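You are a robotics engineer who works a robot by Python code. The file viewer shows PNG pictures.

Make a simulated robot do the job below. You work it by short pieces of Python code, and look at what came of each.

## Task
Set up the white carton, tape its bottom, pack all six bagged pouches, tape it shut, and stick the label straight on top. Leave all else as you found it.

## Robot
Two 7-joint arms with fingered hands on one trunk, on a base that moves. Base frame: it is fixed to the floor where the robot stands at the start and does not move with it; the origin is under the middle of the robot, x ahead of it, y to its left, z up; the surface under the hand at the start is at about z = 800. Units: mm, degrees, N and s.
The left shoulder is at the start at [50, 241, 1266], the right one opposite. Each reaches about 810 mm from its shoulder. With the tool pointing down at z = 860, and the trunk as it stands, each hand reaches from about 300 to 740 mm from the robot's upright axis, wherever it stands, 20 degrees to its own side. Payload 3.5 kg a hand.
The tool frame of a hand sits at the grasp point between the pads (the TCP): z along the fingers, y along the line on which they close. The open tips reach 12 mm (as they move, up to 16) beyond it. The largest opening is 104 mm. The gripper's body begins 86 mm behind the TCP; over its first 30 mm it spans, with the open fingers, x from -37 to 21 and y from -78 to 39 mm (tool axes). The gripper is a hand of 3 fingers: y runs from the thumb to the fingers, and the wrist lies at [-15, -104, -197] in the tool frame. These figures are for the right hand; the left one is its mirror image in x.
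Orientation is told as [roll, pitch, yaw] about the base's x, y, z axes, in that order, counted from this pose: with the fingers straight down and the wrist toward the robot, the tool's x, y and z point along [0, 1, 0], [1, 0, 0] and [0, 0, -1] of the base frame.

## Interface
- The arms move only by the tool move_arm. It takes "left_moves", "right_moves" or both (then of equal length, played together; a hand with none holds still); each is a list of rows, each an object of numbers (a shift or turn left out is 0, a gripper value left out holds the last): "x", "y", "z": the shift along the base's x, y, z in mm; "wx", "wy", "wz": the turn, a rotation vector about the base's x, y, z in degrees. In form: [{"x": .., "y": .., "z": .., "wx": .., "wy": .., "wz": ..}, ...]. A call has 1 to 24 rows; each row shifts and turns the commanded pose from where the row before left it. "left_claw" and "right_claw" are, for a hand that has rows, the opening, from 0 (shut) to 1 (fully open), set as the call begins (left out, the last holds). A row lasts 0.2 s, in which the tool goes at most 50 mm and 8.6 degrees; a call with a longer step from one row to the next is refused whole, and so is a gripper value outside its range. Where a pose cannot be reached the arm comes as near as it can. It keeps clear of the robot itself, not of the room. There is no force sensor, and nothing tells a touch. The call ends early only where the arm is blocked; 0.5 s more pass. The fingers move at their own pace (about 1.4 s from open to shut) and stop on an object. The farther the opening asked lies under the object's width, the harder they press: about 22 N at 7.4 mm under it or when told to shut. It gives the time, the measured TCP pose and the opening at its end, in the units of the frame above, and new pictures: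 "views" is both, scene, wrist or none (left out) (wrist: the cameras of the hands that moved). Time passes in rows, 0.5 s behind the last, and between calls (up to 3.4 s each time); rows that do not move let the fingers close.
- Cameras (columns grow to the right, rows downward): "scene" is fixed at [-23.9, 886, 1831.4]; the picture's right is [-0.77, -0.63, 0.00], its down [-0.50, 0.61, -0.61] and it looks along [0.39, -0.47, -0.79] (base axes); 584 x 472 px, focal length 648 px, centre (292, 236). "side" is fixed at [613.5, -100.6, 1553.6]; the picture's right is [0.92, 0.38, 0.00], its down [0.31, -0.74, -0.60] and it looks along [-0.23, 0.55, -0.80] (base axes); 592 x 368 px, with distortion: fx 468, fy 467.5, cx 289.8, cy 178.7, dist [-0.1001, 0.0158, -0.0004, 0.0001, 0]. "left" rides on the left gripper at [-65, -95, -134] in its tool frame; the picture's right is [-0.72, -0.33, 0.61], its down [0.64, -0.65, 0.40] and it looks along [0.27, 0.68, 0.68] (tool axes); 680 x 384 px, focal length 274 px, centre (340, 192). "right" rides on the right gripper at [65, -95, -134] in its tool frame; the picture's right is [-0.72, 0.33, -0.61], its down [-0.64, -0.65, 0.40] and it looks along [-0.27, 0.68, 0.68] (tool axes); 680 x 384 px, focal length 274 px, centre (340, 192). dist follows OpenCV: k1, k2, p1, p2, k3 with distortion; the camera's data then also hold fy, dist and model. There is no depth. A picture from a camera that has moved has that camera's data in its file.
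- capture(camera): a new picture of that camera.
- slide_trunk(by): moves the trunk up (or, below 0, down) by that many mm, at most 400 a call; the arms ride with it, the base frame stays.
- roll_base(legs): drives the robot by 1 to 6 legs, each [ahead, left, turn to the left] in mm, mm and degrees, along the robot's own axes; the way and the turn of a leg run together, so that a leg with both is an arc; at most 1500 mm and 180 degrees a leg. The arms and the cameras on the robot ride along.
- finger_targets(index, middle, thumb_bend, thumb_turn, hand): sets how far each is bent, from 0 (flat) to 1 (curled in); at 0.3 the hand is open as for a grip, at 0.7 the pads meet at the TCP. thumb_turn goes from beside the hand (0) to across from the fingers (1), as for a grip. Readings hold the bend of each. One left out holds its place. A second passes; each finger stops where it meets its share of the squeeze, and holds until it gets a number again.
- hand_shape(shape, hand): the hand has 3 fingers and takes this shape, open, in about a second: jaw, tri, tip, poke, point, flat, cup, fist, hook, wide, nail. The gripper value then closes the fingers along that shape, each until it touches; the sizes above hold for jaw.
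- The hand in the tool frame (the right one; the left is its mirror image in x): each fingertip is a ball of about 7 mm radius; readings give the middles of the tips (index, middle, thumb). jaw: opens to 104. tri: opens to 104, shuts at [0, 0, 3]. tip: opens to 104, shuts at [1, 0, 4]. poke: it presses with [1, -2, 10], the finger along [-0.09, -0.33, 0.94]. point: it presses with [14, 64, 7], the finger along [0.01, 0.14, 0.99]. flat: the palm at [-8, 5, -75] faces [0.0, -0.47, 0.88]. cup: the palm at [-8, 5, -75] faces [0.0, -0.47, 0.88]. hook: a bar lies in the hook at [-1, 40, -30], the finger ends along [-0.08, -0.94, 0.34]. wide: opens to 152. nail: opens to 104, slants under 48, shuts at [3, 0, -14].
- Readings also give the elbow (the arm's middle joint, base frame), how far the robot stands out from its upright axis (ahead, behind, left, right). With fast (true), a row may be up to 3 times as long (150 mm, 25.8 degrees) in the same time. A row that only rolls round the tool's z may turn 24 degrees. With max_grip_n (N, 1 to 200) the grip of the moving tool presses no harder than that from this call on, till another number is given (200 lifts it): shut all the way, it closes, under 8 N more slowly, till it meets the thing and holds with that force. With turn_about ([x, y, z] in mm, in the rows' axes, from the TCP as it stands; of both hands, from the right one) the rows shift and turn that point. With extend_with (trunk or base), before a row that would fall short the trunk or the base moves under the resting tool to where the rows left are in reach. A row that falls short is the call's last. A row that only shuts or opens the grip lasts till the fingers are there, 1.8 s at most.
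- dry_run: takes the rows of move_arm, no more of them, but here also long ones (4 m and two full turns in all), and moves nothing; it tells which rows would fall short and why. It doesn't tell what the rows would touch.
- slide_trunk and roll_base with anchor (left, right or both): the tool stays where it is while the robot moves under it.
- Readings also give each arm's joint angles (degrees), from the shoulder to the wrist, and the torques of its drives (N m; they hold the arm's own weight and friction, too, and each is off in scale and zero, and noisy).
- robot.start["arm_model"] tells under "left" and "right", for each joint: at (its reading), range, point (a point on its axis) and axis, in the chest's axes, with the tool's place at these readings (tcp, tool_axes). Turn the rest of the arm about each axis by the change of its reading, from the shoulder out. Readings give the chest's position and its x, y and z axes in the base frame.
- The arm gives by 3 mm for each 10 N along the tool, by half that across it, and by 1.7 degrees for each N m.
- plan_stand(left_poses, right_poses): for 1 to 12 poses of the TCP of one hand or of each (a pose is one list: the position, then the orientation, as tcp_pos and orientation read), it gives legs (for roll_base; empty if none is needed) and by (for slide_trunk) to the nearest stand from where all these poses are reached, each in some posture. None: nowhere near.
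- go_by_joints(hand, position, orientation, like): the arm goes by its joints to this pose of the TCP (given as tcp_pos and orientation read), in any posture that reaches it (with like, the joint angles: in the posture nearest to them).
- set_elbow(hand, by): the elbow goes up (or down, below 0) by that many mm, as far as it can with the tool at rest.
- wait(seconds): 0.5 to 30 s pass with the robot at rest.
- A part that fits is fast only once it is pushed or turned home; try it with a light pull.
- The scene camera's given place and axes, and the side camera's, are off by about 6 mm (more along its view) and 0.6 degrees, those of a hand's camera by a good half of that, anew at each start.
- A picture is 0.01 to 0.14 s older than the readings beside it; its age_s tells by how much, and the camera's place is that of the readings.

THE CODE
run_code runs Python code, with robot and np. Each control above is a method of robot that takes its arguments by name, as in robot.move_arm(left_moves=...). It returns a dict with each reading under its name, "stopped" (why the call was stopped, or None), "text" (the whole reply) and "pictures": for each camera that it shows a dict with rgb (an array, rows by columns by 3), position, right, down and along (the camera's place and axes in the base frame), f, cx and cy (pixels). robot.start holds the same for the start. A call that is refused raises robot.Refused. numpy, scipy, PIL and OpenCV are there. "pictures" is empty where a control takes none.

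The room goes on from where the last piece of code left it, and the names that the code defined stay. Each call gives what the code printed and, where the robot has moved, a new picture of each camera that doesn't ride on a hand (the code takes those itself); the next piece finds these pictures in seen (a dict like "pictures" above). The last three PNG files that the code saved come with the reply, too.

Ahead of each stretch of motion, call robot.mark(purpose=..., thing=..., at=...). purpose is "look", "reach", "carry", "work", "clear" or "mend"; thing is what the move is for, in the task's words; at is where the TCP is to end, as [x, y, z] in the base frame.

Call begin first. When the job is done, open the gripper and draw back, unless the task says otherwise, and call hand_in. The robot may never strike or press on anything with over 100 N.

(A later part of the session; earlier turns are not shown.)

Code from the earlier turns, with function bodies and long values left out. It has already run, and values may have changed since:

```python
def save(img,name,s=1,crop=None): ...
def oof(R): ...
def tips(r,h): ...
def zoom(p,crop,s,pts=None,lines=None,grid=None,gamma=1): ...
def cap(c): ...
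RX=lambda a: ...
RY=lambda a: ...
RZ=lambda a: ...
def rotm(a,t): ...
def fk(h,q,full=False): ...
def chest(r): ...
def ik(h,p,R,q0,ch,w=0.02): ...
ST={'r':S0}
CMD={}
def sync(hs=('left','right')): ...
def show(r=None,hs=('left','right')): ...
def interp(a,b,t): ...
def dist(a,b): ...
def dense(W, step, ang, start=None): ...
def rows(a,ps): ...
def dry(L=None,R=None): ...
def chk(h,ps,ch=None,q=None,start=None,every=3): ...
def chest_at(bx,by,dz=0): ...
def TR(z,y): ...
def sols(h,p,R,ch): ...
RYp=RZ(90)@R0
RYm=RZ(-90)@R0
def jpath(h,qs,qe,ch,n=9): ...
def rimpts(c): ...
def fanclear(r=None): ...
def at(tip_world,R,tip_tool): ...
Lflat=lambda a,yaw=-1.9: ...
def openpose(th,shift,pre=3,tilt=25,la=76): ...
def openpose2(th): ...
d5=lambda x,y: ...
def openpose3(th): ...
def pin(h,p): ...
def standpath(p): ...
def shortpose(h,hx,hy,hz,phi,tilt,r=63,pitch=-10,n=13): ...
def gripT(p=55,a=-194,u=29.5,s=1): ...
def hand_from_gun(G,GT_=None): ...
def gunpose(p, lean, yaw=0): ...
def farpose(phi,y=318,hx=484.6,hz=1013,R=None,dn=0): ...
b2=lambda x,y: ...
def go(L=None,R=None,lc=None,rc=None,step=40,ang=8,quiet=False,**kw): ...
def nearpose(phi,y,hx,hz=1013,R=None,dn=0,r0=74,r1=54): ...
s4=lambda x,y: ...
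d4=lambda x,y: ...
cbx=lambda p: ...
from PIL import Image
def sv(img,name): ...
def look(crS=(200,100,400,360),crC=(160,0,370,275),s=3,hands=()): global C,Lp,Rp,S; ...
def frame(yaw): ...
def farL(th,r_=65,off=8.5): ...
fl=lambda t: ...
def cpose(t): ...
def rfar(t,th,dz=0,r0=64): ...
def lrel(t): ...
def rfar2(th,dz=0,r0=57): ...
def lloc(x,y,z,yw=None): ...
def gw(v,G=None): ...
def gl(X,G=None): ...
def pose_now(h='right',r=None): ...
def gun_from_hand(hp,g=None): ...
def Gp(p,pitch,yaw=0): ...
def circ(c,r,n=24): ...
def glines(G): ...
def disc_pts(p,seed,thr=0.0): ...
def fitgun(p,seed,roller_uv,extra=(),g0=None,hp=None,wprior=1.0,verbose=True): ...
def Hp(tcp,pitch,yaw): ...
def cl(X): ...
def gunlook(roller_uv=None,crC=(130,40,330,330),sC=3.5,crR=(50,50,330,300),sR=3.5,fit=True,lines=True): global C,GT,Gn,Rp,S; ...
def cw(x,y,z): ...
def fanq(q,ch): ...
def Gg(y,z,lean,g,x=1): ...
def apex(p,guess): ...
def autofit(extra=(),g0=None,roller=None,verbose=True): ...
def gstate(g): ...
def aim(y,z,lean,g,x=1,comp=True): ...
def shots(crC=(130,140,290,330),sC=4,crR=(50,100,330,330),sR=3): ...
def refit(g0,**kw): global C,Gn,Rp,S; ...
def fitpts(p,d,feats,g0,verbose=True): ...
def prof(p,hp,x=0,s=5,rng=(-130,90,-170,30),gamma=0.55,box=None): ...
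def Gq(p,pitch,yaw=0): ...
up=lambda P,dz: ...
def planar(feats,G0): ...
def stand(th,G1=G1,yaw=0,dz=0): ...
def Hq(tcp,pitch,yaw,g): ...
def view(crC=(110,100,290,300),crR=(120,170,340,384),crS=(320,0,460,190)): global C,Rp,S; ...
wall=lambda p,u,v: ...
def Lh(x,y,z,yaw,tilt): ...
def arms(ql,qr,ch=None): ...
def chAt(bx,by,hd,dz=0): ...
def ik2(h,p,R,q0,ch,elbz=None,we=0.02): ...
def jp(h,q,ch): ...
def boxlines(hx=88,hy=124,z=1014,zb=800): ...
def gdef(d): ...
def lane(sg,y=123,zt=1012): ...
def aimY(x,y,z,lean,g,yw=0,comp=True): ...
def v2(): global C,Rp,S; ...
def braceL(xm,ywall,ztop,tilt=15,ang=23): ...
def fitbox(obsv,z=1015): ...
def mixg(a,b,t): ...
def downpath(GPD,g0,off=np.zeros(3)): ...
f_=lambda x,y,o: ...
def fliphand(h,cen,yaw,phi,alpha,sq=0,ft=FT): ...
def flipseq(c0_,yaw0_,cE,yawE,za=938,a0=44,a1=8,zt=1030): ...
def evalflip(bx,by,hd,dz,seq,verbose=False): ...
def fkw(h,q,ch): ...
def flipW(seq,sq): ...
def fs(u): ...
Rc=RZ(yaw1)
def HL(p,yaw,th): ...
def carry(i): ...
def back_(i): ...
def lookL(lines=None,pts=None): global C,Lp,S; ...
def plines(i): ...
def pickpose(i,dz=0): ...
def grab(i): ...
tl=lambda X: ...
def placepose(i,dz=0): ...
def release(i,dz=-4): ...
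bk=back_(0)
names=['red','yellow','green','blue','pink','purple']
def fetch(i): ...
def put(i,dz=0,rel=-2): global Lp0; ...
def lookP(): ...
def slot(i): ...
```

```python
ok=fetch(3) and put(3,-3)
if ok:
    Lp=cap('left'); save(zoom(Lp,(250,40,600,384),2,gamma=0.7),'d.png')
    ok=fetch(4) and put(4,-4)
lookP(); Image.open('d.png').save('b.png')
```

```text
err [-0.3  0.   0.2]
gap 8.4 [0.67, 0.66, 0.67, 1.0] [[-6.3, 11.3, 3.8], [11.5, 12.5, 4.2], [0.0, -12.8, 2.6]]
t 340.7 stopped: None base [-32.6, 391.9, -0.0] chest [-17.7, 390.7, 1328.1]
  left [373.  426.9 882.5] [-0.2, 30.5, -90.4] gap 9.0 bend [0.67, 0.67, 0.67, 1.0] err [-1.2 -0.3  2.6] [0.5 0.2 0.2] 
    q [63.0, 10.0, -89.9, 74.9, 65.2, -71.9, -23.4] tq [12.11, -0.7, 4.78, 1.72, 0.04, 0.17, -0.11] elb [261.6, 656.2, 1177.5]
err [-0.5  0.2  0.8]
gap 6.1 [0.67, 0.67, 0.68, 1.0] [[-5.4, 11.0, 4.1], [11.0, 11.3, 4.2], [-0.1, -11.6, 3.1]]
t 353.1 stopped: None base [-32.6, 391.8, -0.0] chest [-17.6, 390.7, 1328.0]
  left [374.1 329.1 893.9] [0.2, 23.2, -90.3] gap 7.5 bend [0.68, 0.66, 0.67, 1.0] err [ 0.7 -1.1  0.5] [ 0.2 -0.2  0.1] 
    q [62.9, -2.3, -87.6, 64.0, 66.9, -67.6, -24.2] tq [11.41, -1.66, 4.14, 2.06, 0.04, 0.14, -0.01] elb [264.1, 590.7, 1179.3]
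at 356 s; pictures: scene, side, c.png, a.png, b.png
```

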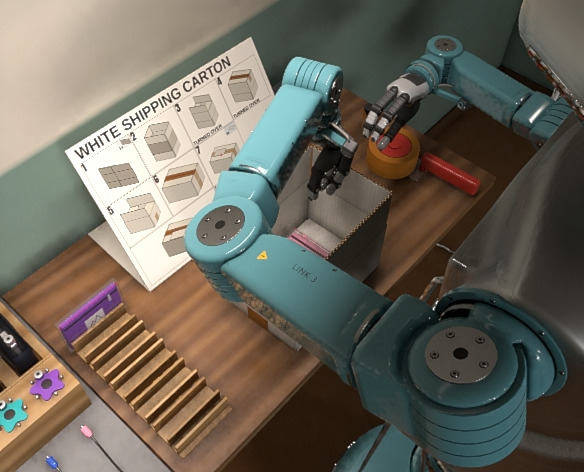

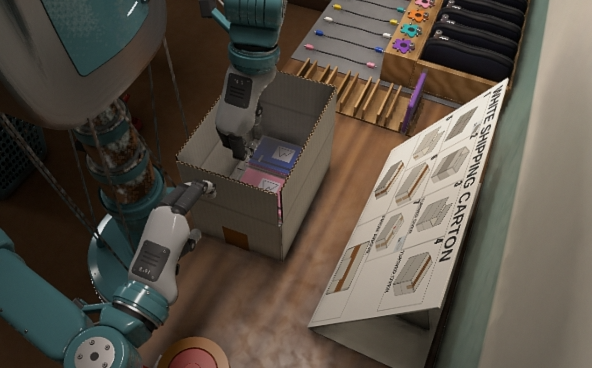

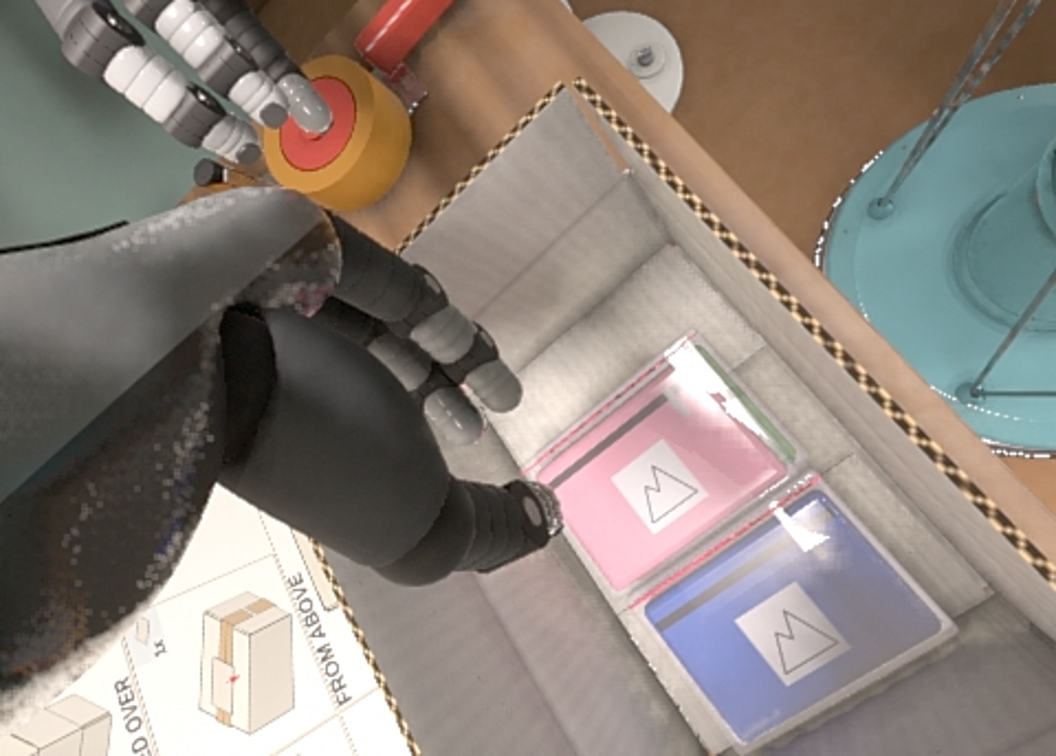

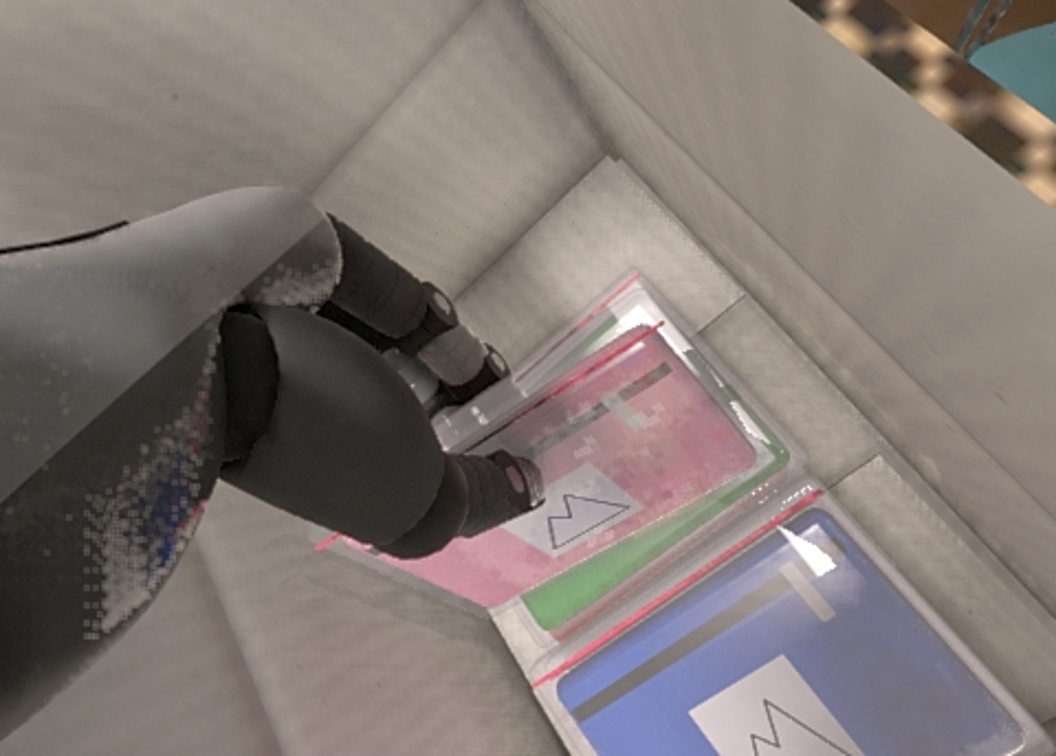

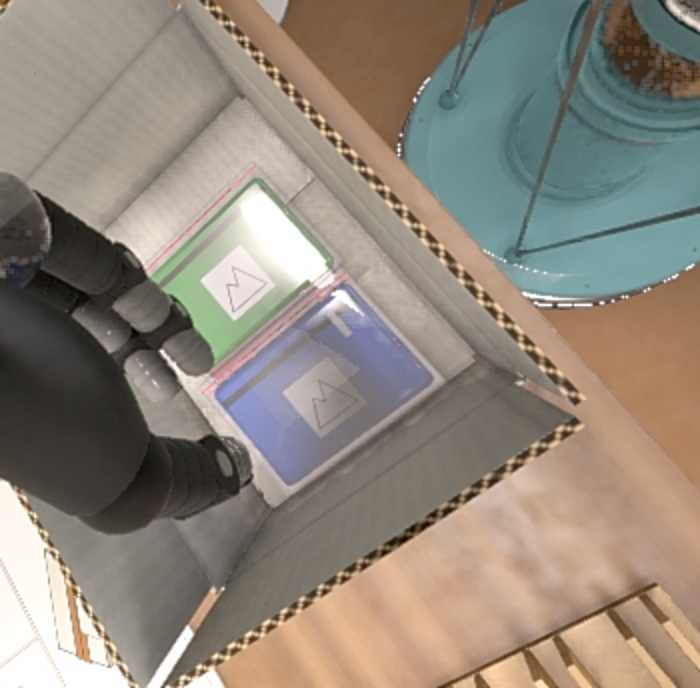

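```python
ok=fetch(5) and put(5,-4)
lookP(); show()
print(oof(RYp),oof(RYm))
```

```text
err [-0.6  0.8  0.1]
gap 7.0 [0.69, 0.68, 0.66, 1.0] [[-5.7, 9.1, 4.0], [11.3, 9.3, 3.8], [-0.6, -13.9, 3.1]]
t 365.9 stopped: None base [-32.6, 391.9, -0.0] chest [-17.2, 389.6, 1328.9]
  left [375.2 428.1 891.7] [-0.1, 30.3, -90.6] gap 7.3 bend [0.68, 0.68, 0.65, 1.0] err [1.  0.9 1.8] [ 0.3  0.1 -0. ] 
    q [63.6, 10.7, -89.4, 76.3, 65.7, -72.6, -23.3] tq [11.57, -0.07, 4.76, 2.16, 0.03, 0.14, -0.05] elb [265.1, 661.8, 1181.2]
t 368.5 stopped: None base [-32.6, 391.9, -0.0] chest [-17.0, 389.6, 1328.9]
  left [ 376.8  413.7 1025.2] [0.1, 30.0, -90.5] gap 25.7 bend [0.6, 0.6, 0.6, 1.0] err [ 2.7 -0.5  0.2] [-0.  -0.1 -0. ] 
    q [74.3, 11.8, -81.0, 88.1, 73.6, -87.6, -16.6] tq [13.09, -0.83, 5.79, 1.45, 0.15, 0.05, -0.11] elb [288.6, 665.9, 1235.7]
  right [ 371.1  163.3 1021.8] [0.0, -53.6, 89.8] gap 50.2 bend [0.51, 0.51, 0.52, 1.0] err [-1.1  0.1 -0.1] [-0.4  0.  -0.2] 
    q [21.2, 29.3, -0.7, 67.8, 118.5, -99.6, -91.4] tq [9.54, 5.52, 2.33, 4.7, 0.78, 0.03, 0.14] elb [115.9, -1.5, 1086.9]
[ 0.  0. 90.] [  0.   0. -90.]
at 368 s; pictures: scene, side, b.png, c.png, a.png
```

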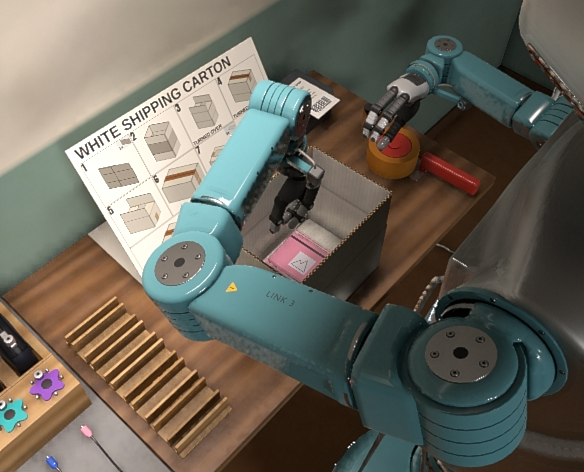

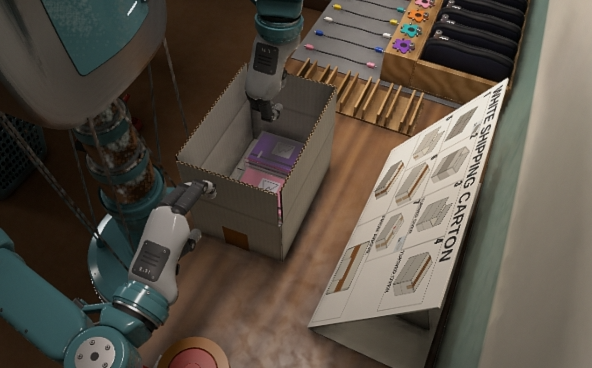

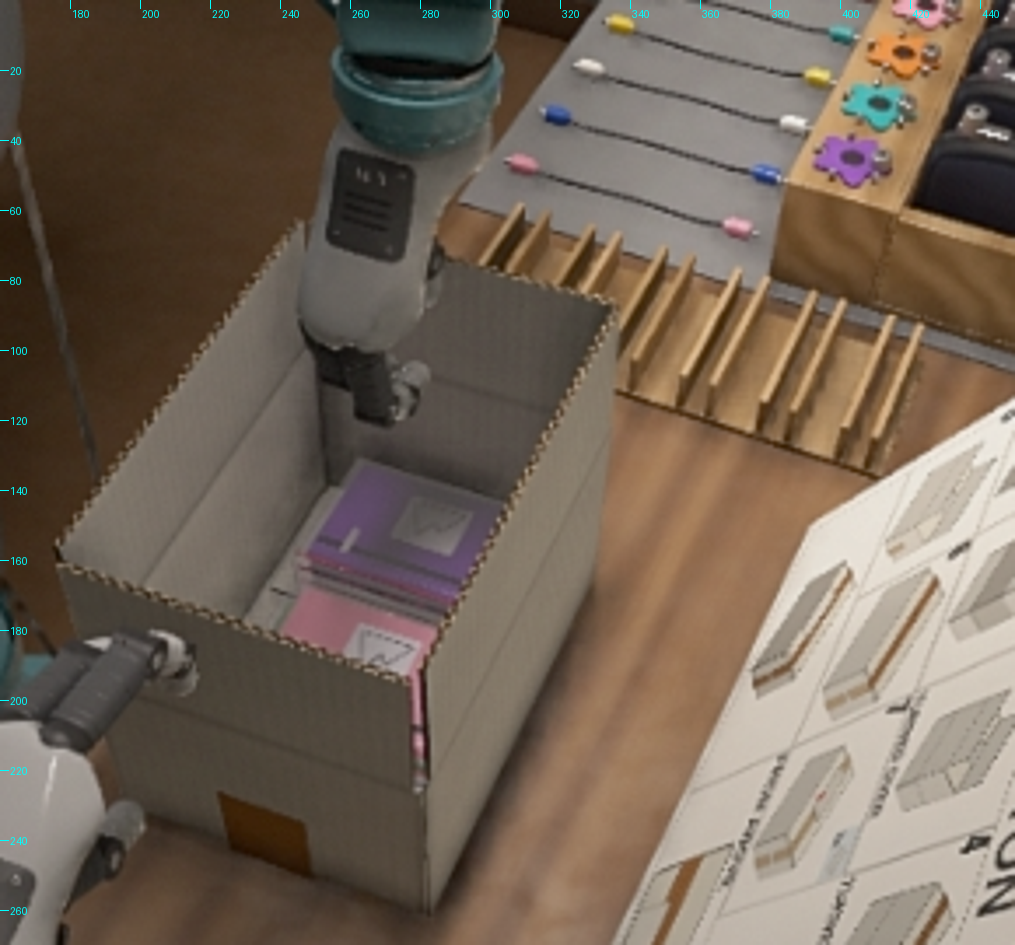

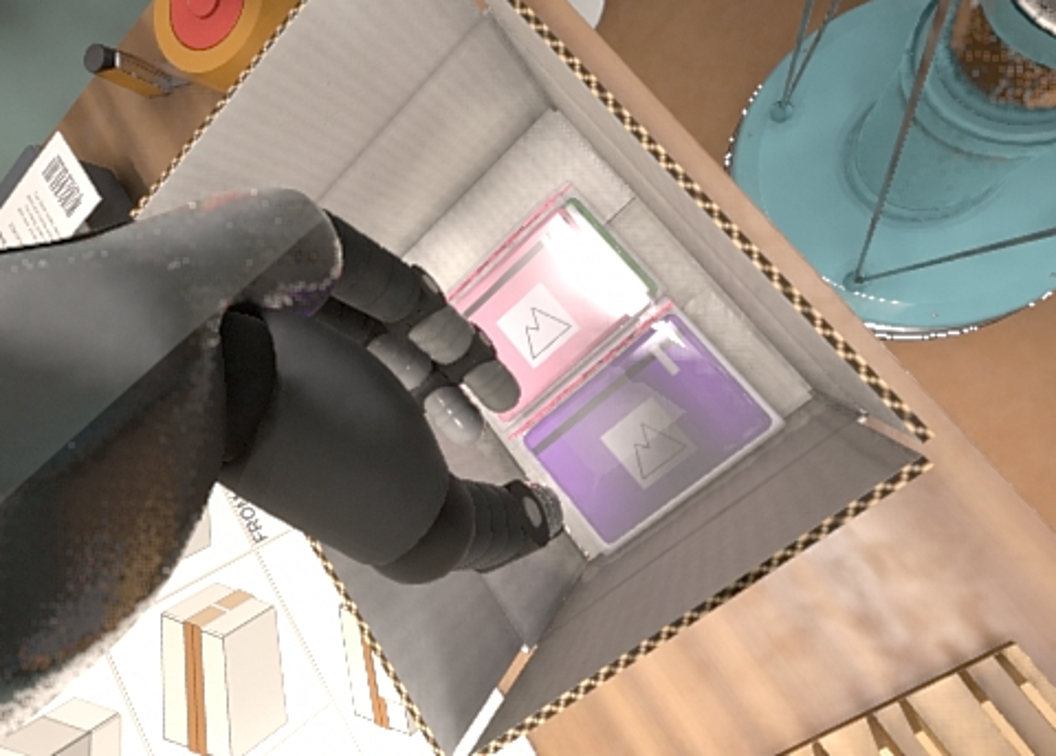

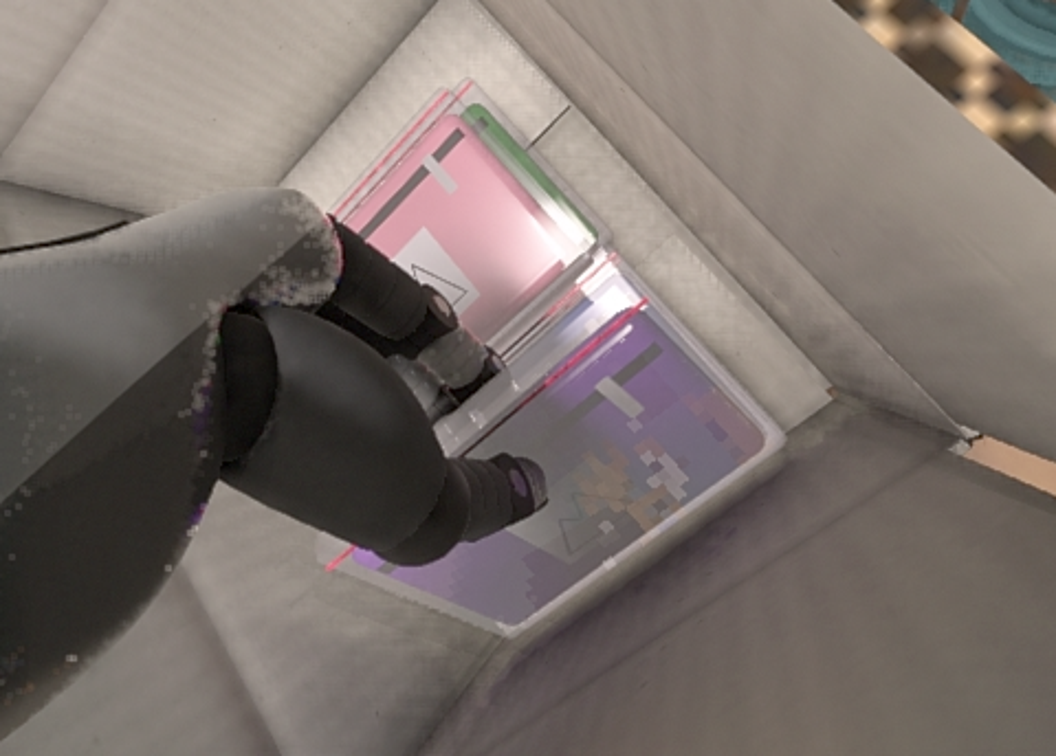

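```python
def sp(h,phi,tilt,r=63,n=13):
    sg=1 if h=='right' else -1
    p,R=shortpose(h,sg*8,-sg*121,928,phi,tilt,r=r,pitch=-4,n=n); return (cw(*p),Rc@R)
W={}
W['left']=[(cw(0,105,1047),Rc@RX(8)@RYm),(cw(-6,143,1040),Rc@RY(-3)@RX(-22)@RYm),sp('left',0,35,r=80,n=19),sp('left',0,35,r=66,n=17)]
r0_=CMD['right']; a=sp('right',0,38,r=80,n=19)
W['right']=[interp(r0_,a,0.3),interp(r0_,a,0.7),a,sp('right',0,38,r=66,n=17)]
W2={h:[sp(h,p,np.interp(p,[0,60,95],[36,28,15])) for p in (12,26,40,54,68,82,95)] for h in W}
print(robot.dry_run(left_moves=rows(CMD['left'],W['left']+W2['left']),right_moves=rows(CMD['right'],W['right']+W2['right']))['text'])
robot.mark(purpose='reach',thing='short top flaps',at=W['right'][-1][0].round().tolist())
go(W['left'],W['right'],lc=0,rc=0,step=[35,30,25,15],max_grip_n=200)
print(fanclear())
look(crS=(170,100,420,380),crC=(150,10,400,290),s=3.5)
```

```text
every row is in reach
left fingertips at the last pose, as now bent (base frame): [[360.0, 399.0, 936.0], [377.0, 398.0, 937.0], [367.0, 438.0, 927.0]]
right fingertips at the last pose, as now bent (base frame): [[374.0, 336.0, 940.0], [391.0, 336.0, 941.0], [381.0, 273.0, 925.0]]
t 371.0 stopped: None base [-32.6, 391.9, -0.0] chest [-17.2, 389.7, 1329.0]
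  left [366.8 500.9 992.5] [4.7, -34.6, -93.1] gap 0.0 bend [0.72, 0.71, 0.74, 1.0] err [-0.1  1.6 -1.5] [0.3 0.1 0.1] 
    q [33.6, 45.2, -48.5, 91.6, 124.1, -55.9, -88.6] tq [9.97, 5.27, 4.94, 3.8, 0.69, 0.14, 0.04] elb [133.1, 831.9, 1142.8]
  right [378.9 221.9 993.7] [-5.2, -37.8, 92.2] gap 0.0 bend [0.7, 0.72, 0.7, 1.0] err [-1.5 -1.2 -0.3] [-0.1 -0.1 -0.5] 
    q [18.7, 27.5, -7.3, 83.9, 103.1, -86.1, -86.0] tq [8.61, 3.54, 2.64, 4.39, 0.79, 0.18, 0.1] elb [105.1, 12.5, 1078.7]
185
at 371 s; pictures: scene, side, a.png, b.png
```

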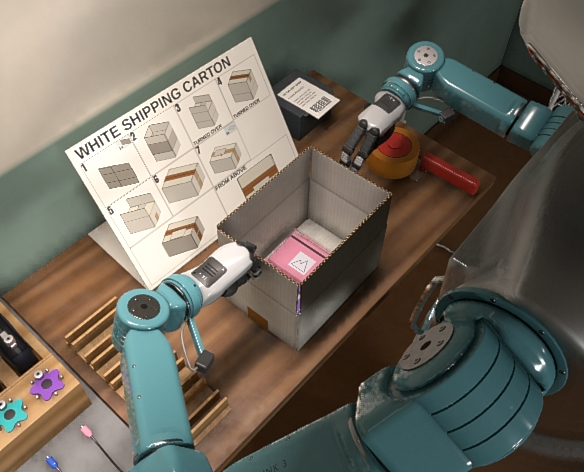

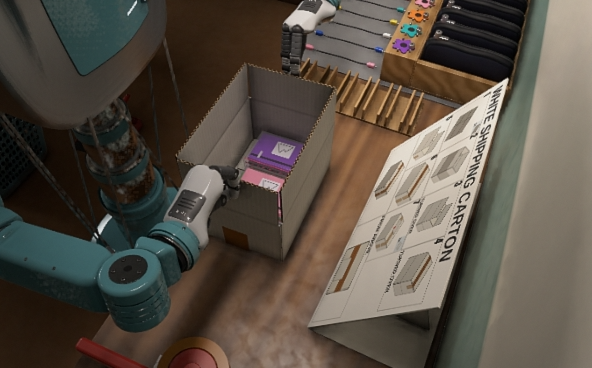

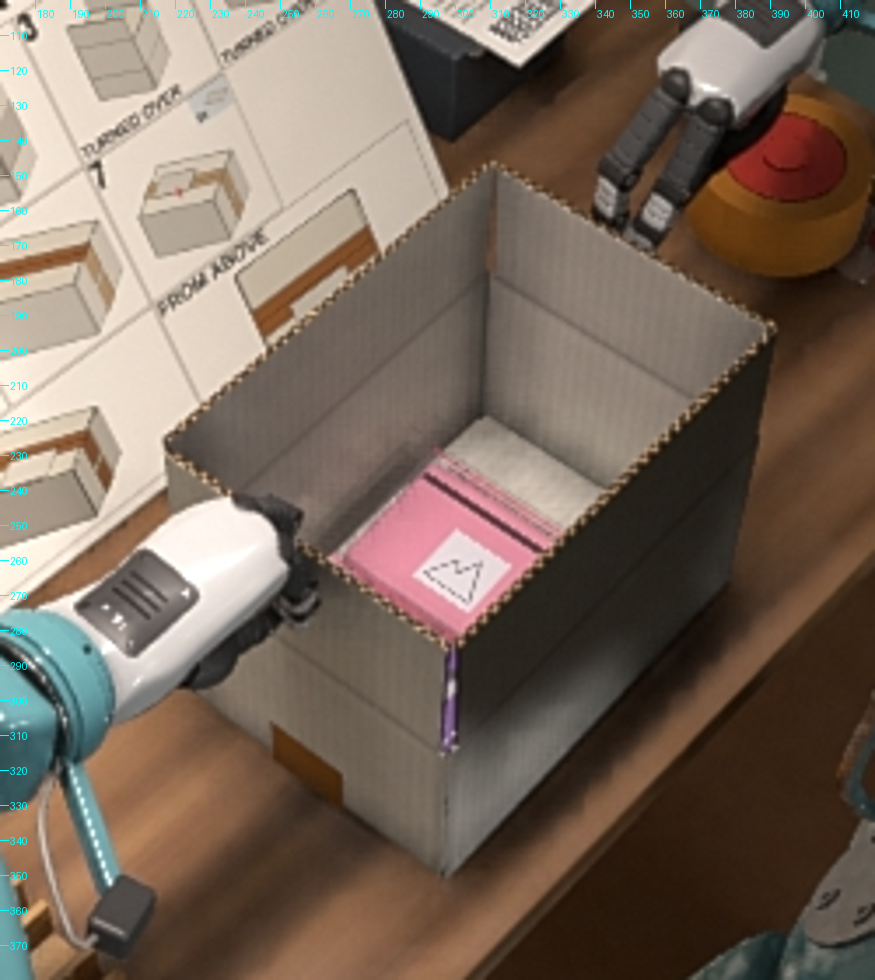

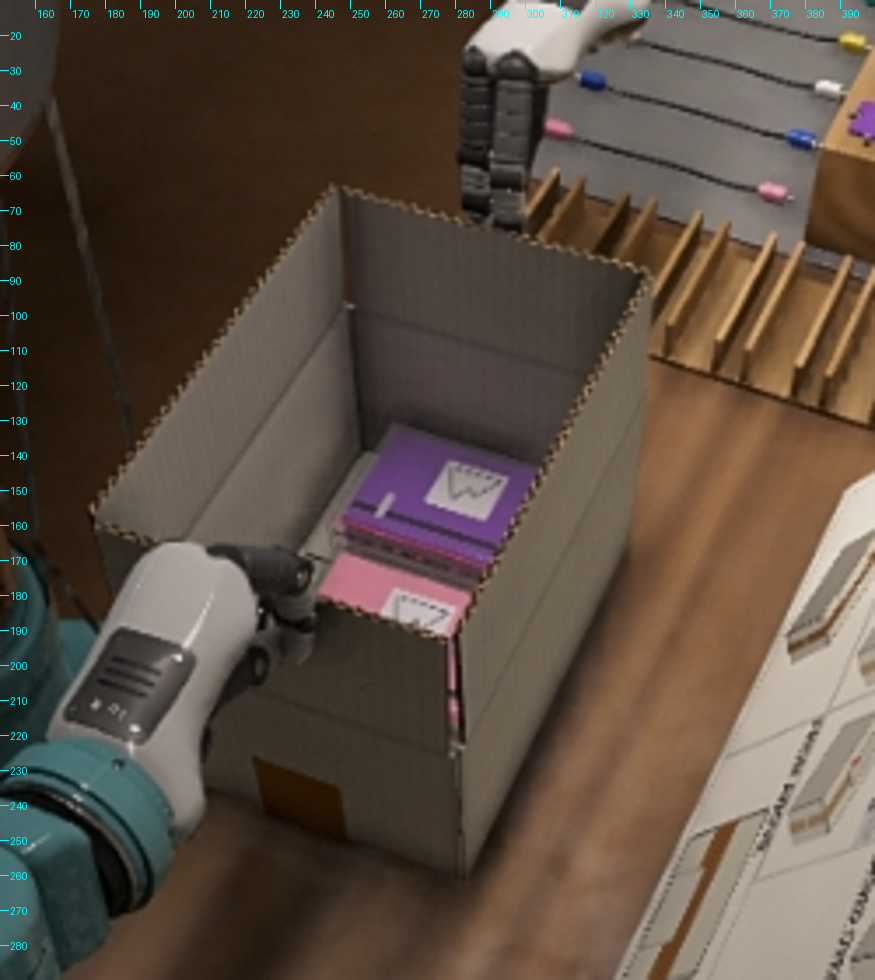

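```python
W3={h:W2[h]+[sp(h,p,np.interp(p,[95,125,134],[15,0,-3]),r=np.interp(p,[95,115,134],[62,56,55])) for p in (106,116,125,131,134)] for h in W2}
robot.mark(purpose='work',thing='short top flaps',at=W3['right'][-1][0].round().tolist())
go(W3['left'],W3['right'],step=18); print(fanclear())
r=ST['r'];print([cl(t).round(1) for t in tips(r,'right')],[cl(t).round(1) for t in tips(r,'left')])
look(crS=(170,100,420,380),crC=(150,10,400,290),s=3.5,hands=('left','right'))
```

```text
t 374.2 stopped: None base [-32.6, 391.9, -0.0] chest [-17.9, 389.3, 1328.3]
  left [367.4 433.3 899.4] [3.9, 3.0, -90.3] gap 0.0 bend [0.71, 0.71, 0.71, 1.0] err [ 1.1 -0.4  0.3] [0.  0.1 0. ] 
    q [52.6, 29.5, -77.6, 92.3, 71.7, -52.3, -37.4] tq [10.29, 2.26, 4.85, 1.73, -0.04, 0.06, -0.13] elb [214.8, 753.0, 1157.0]
  right [379.7 288.9 899.2] [-3.9, 3.0, 89.1] gap 0.0 bend [0.71, 0.71, 0.7, 1.0] err [-1.3  0.2  0.1] [-0.   0.1 -0.2] 
    q [26.6, 22.1, -34.5, 93.4, 57.2, -78.2, -56.8] tq [9.63, 1.87, 3.05, 2.56, -0.27, 0.14, -0.11] elb [140.8, 50.0, 1076.7]
224
[array([  1. , -69.5, 894.8]), array([ 18.2, -67.2, 895.5]), array([  7.7, -69.2, 898.4])] [array([-13. ,  73.9, 896.2]), array([  5. ,  69.6, 896.4]), array([ -4.1,  72.3, 899. ])]
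at 374 s; pictures: scene, side, a.png, b.png, c.png
```

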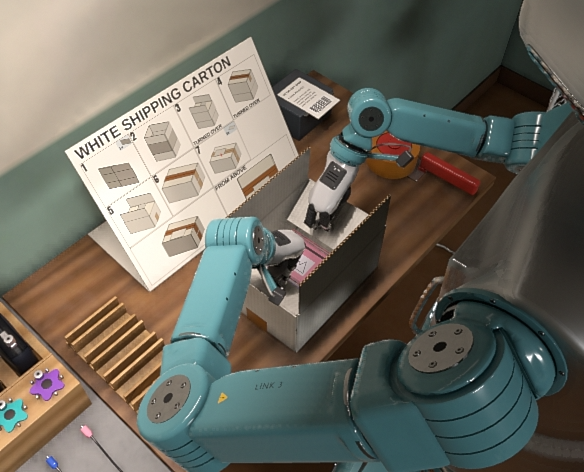

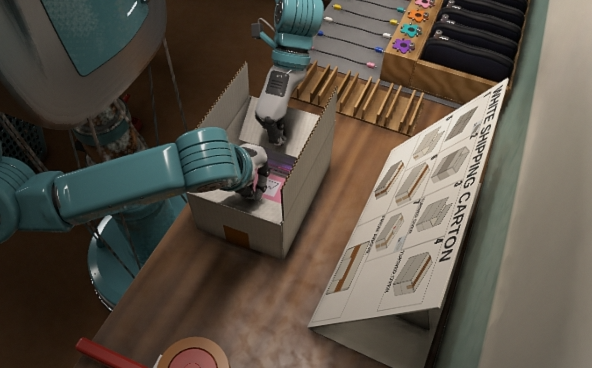

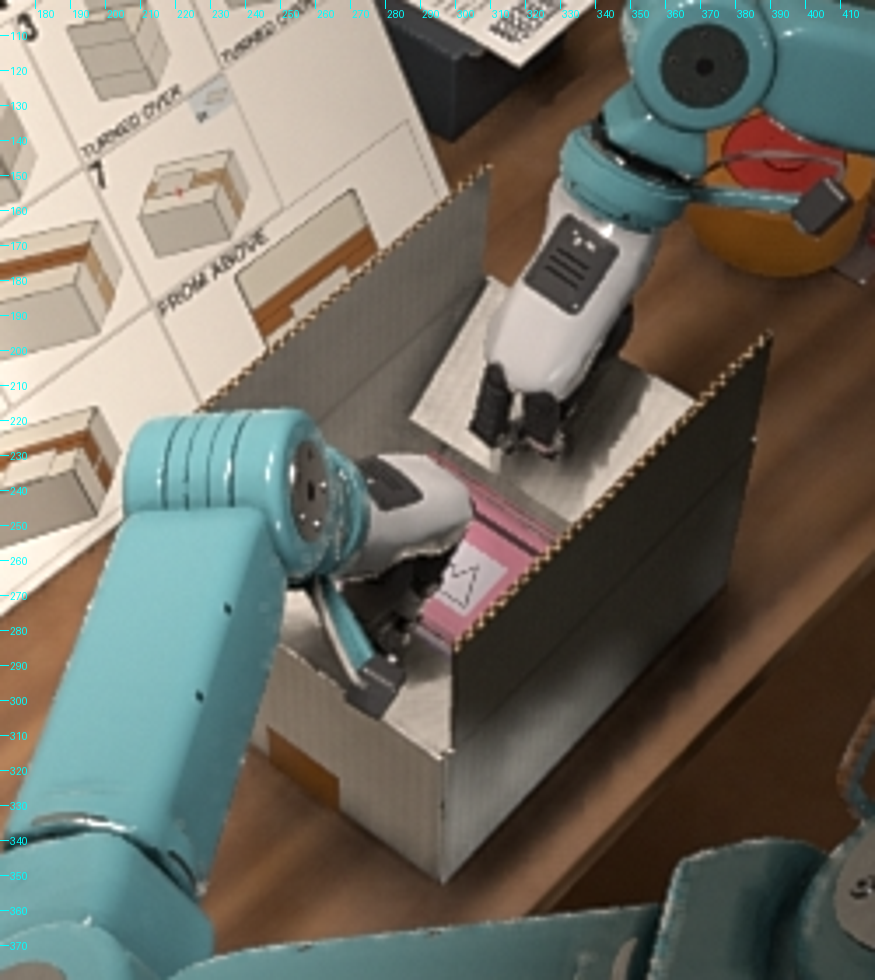

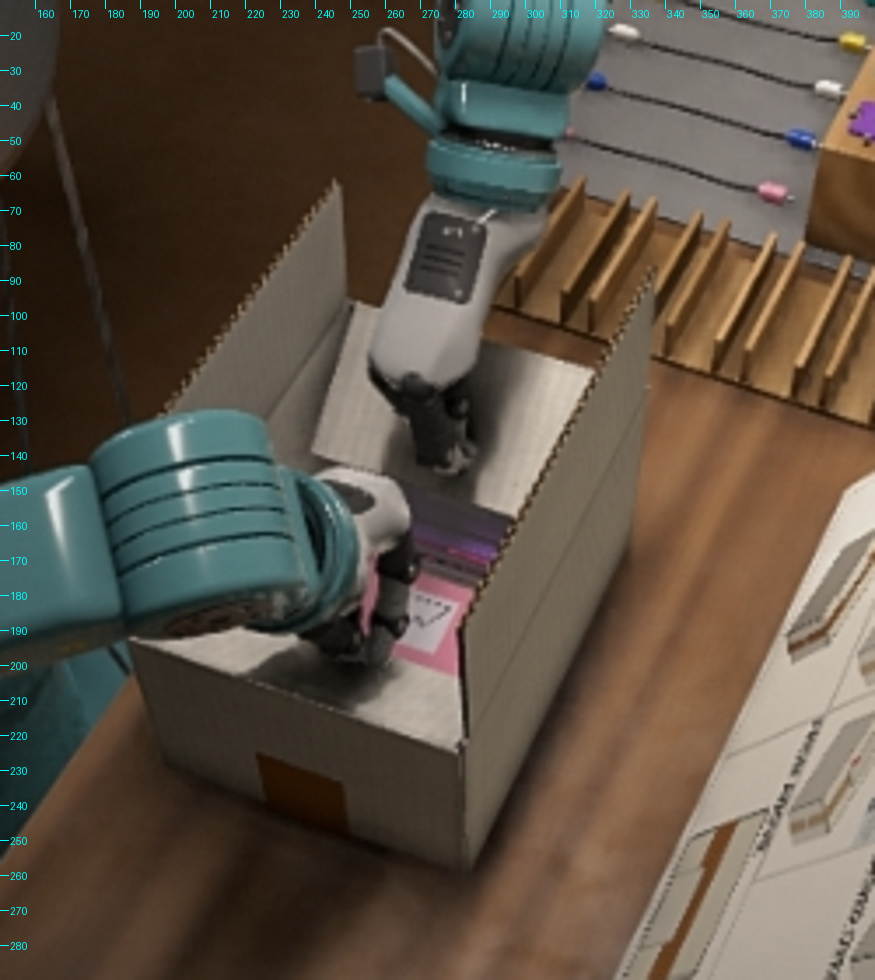

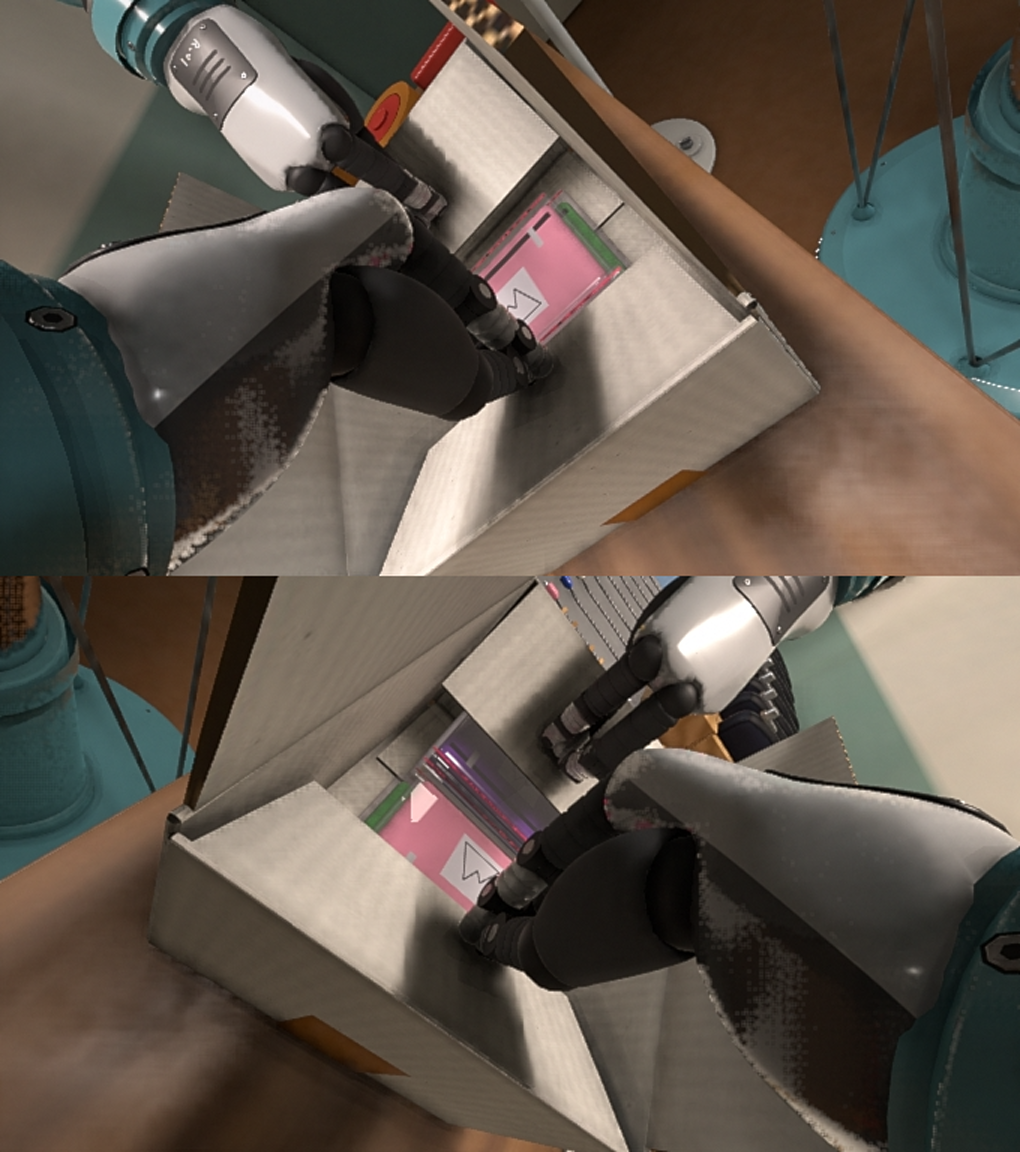

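```python
def Rfar(psi,tilt=15): return Rc@RY(-psi)@RX(tilt)@RYp
def edgepose(th,psi,dl,y=-95,tilt=15):
    a=np.radians(th); E=np.array([87.5-84*np.sin(a),y,929+84*np.cos(a)]); R=Rfar(psi,tilt)
    return (cw(*E)-R@np.array([15-dl,24,-16]),R)
def tippose(th,psi,r,y=-98,tilt=15,dz=0):
    a=np.radians(th); T=np.array([86.5-r*np.sin(a)+8.5*np.cos(a),y,929+r*np.cos(a)+8.5*np.sin(a)+dz]); R=Rfar(psi,tilt)
    return (cw(*T)-R@np.array([6,7,4]),R)
for th,ps,dl in((-8,45,0),(4,45,3),(12,43,3),(22,40,2)): print(th,cl(edgepose(th,ps,dl)[0]).round(1))
for th,ps,r_ in((36,32,60),(48,24,61.5),(90,5,66)): print(th,cl(tippose(th,ps,r_)[0]).round(1))
Wb={h:[sp(h,p,np.interp(p,[90,125],[8,0]),r=56) for p in (118,100,82)] for h in('left','right')}
Wb['left'].append((cw(-18,50,985),Rc@RX(-4)@RYm)); Wb['right'].append((cw(15,-88,995),Rfar(10,12)))
e0=edgepose(-8,45,0)
Wl=[(cw(-40,10,992),Rc@RYm),(cw(-45,0,978),Rc@RYm),(cw(-45,0,950),Rc@RYm),(cw(-45,0,937),Rc@RYm)]
Wr=[(cw(55,-112,1042),Rfar(25,14)),(e0[0]+[-8,0,36],Rfar(40)),(e0[0]+[5,0,12],e0[1]),e0]
chk('right',Wb['right']+Wr+[edgepose(22,40,2),tippose(90,5,66)],every=2)
print(robot.dry_run(left_moves=rows(CMD['left'],Wb['left']+Wl),right_moves=rows(CMD['right'],Wb['right']+Wr))['text'])
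robot.mark(purpose='reach',thing='far top flap',at=e0[0].round().tolist())
go(Wb['left'],Wb['right'],step=[18,18,18,30],quiet=True)
go(Wl[:2],Wr[:2],lc=0.68,step=[22,22]); print(fanclear())
r=ST['r'];print([cl(t).round(1) for t in tips(r,'right')],[cl(t).round(1) for t in tips(r,'left')])
look(crS=(170,100,420,380),crC=(150,10,400,290),s=3.5,hands=('left','right'))
```

```text
-8 [ 125.1 -114.  1007.5]
4 [ 105.4 -114.  1006. ]
12 [  93.6 -114.  1003.5]
22 [  79.9 -114.   998.6]
36 [  62.1 -105.8  987.5]
48 [  51.1 -105.8  980.8]
90 [  26.3 -105.8  940.1]
r 0 [381. 296. 913.] [ 27.  23. -34.  94.  63. -76. -58.] e0.0 elb [ 141.   45. 1078.]
r 2 [381. 294. 949.] [ 28.  27. -33.  97.  72. -75. -58.] e0.0 elb [ 142.   25. 1088.]
r 4 [ 408.  261. 1018.] [ 28.  35. -26. 106.  79. -70. -65.] e0.0 elb [ 134.  -13. 1107.]
r 6 [ 459.  247. 1043.] [ 29.  35. -24. 103.  79. -63. -79.] e0.0 elb [ 138.  -15. 1111.]
r 8 [ 503.  246. 1019.] [ 27.  31. -23.  94.  80. -54. -98.] e0.0 elb [ 136.    3. 1098.]
r 10 [453. 246. 999.] [ 20.  35. -23. 103.  79. -54. -92.] e0.0 elb [ 103.  -14. 1092.]
r 12 [417. 252. 960.] [ 25.  34. -28.  95.  83. -66. -78.] e0.0 elb [ 126.   -7. 1098.]
r 13 [399. 255. 940.] [ 28.  32. -31.  88.  86. -71. -73.] e0.0 elb [ 138.    1. 1100.]
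every row is in reach
left fingertips at the last pose, as now bent (base frame): [[323.0, 363.0, 933.0], [341.0, 359.0, 932.0], [332.0, 362.0, 935.0]]
right fingertips at the last pose, as now bent (base frame): [[495.0, 250.0, 1002.0], [507.0, 252.0, 1014.0], [498.0, 249.0, 1010.0]]
t 378.5 stopped: None base [-32.6, 391.9, -0.0] chest [-17.9, 389.3, 1329.3]
  left [329.2 362.8 977.5] [0.0, 0.1, -90.4] gap 103.5 bend [0.32, 0.3, 0.33, 0.98] err [ 0.6  1.2 -0.5] [ 0.1 -0.   0.1] 
    q [58.6, 23.6, -77.6, 101.7, 70.8, -58.6, -20.0] tq [11.53, -0.04, 5.9, 2.94, 0.26, 0.52, -0.04] elb [242.6, 727.3, 1171.1]
  right [ 489.   245.8 1044.5] [-40.9, -11.2, 99.0] gap 0.0 bend [0.72, 0.7, 0.7, 1.0] err [-0.7 -0.2  1. ] [-0.2  0.  -0.2] 
    q [27.1, 28.3, -17.2, 99.2, 75.2, -64.8, -88.9] tq [10.99, 2.97, 3.18, 3.71, 0.41, 0.55, 0.04] elb [139.1, 15.1, 1093.4]
192
[array([ 112.2, -116.9, 1036.7]), array([ 126.1, -108.8, 1049.8]), array([ 116.3, -109.4, 1046. ])] [array([-50.2, -55.5, 973.3]), array([-32.8, -58.1, 972.8]), array([-44.1,  60.5, 976. ])]
at 380 s; pictures: scene, side, a.png, b.png, c.png
```

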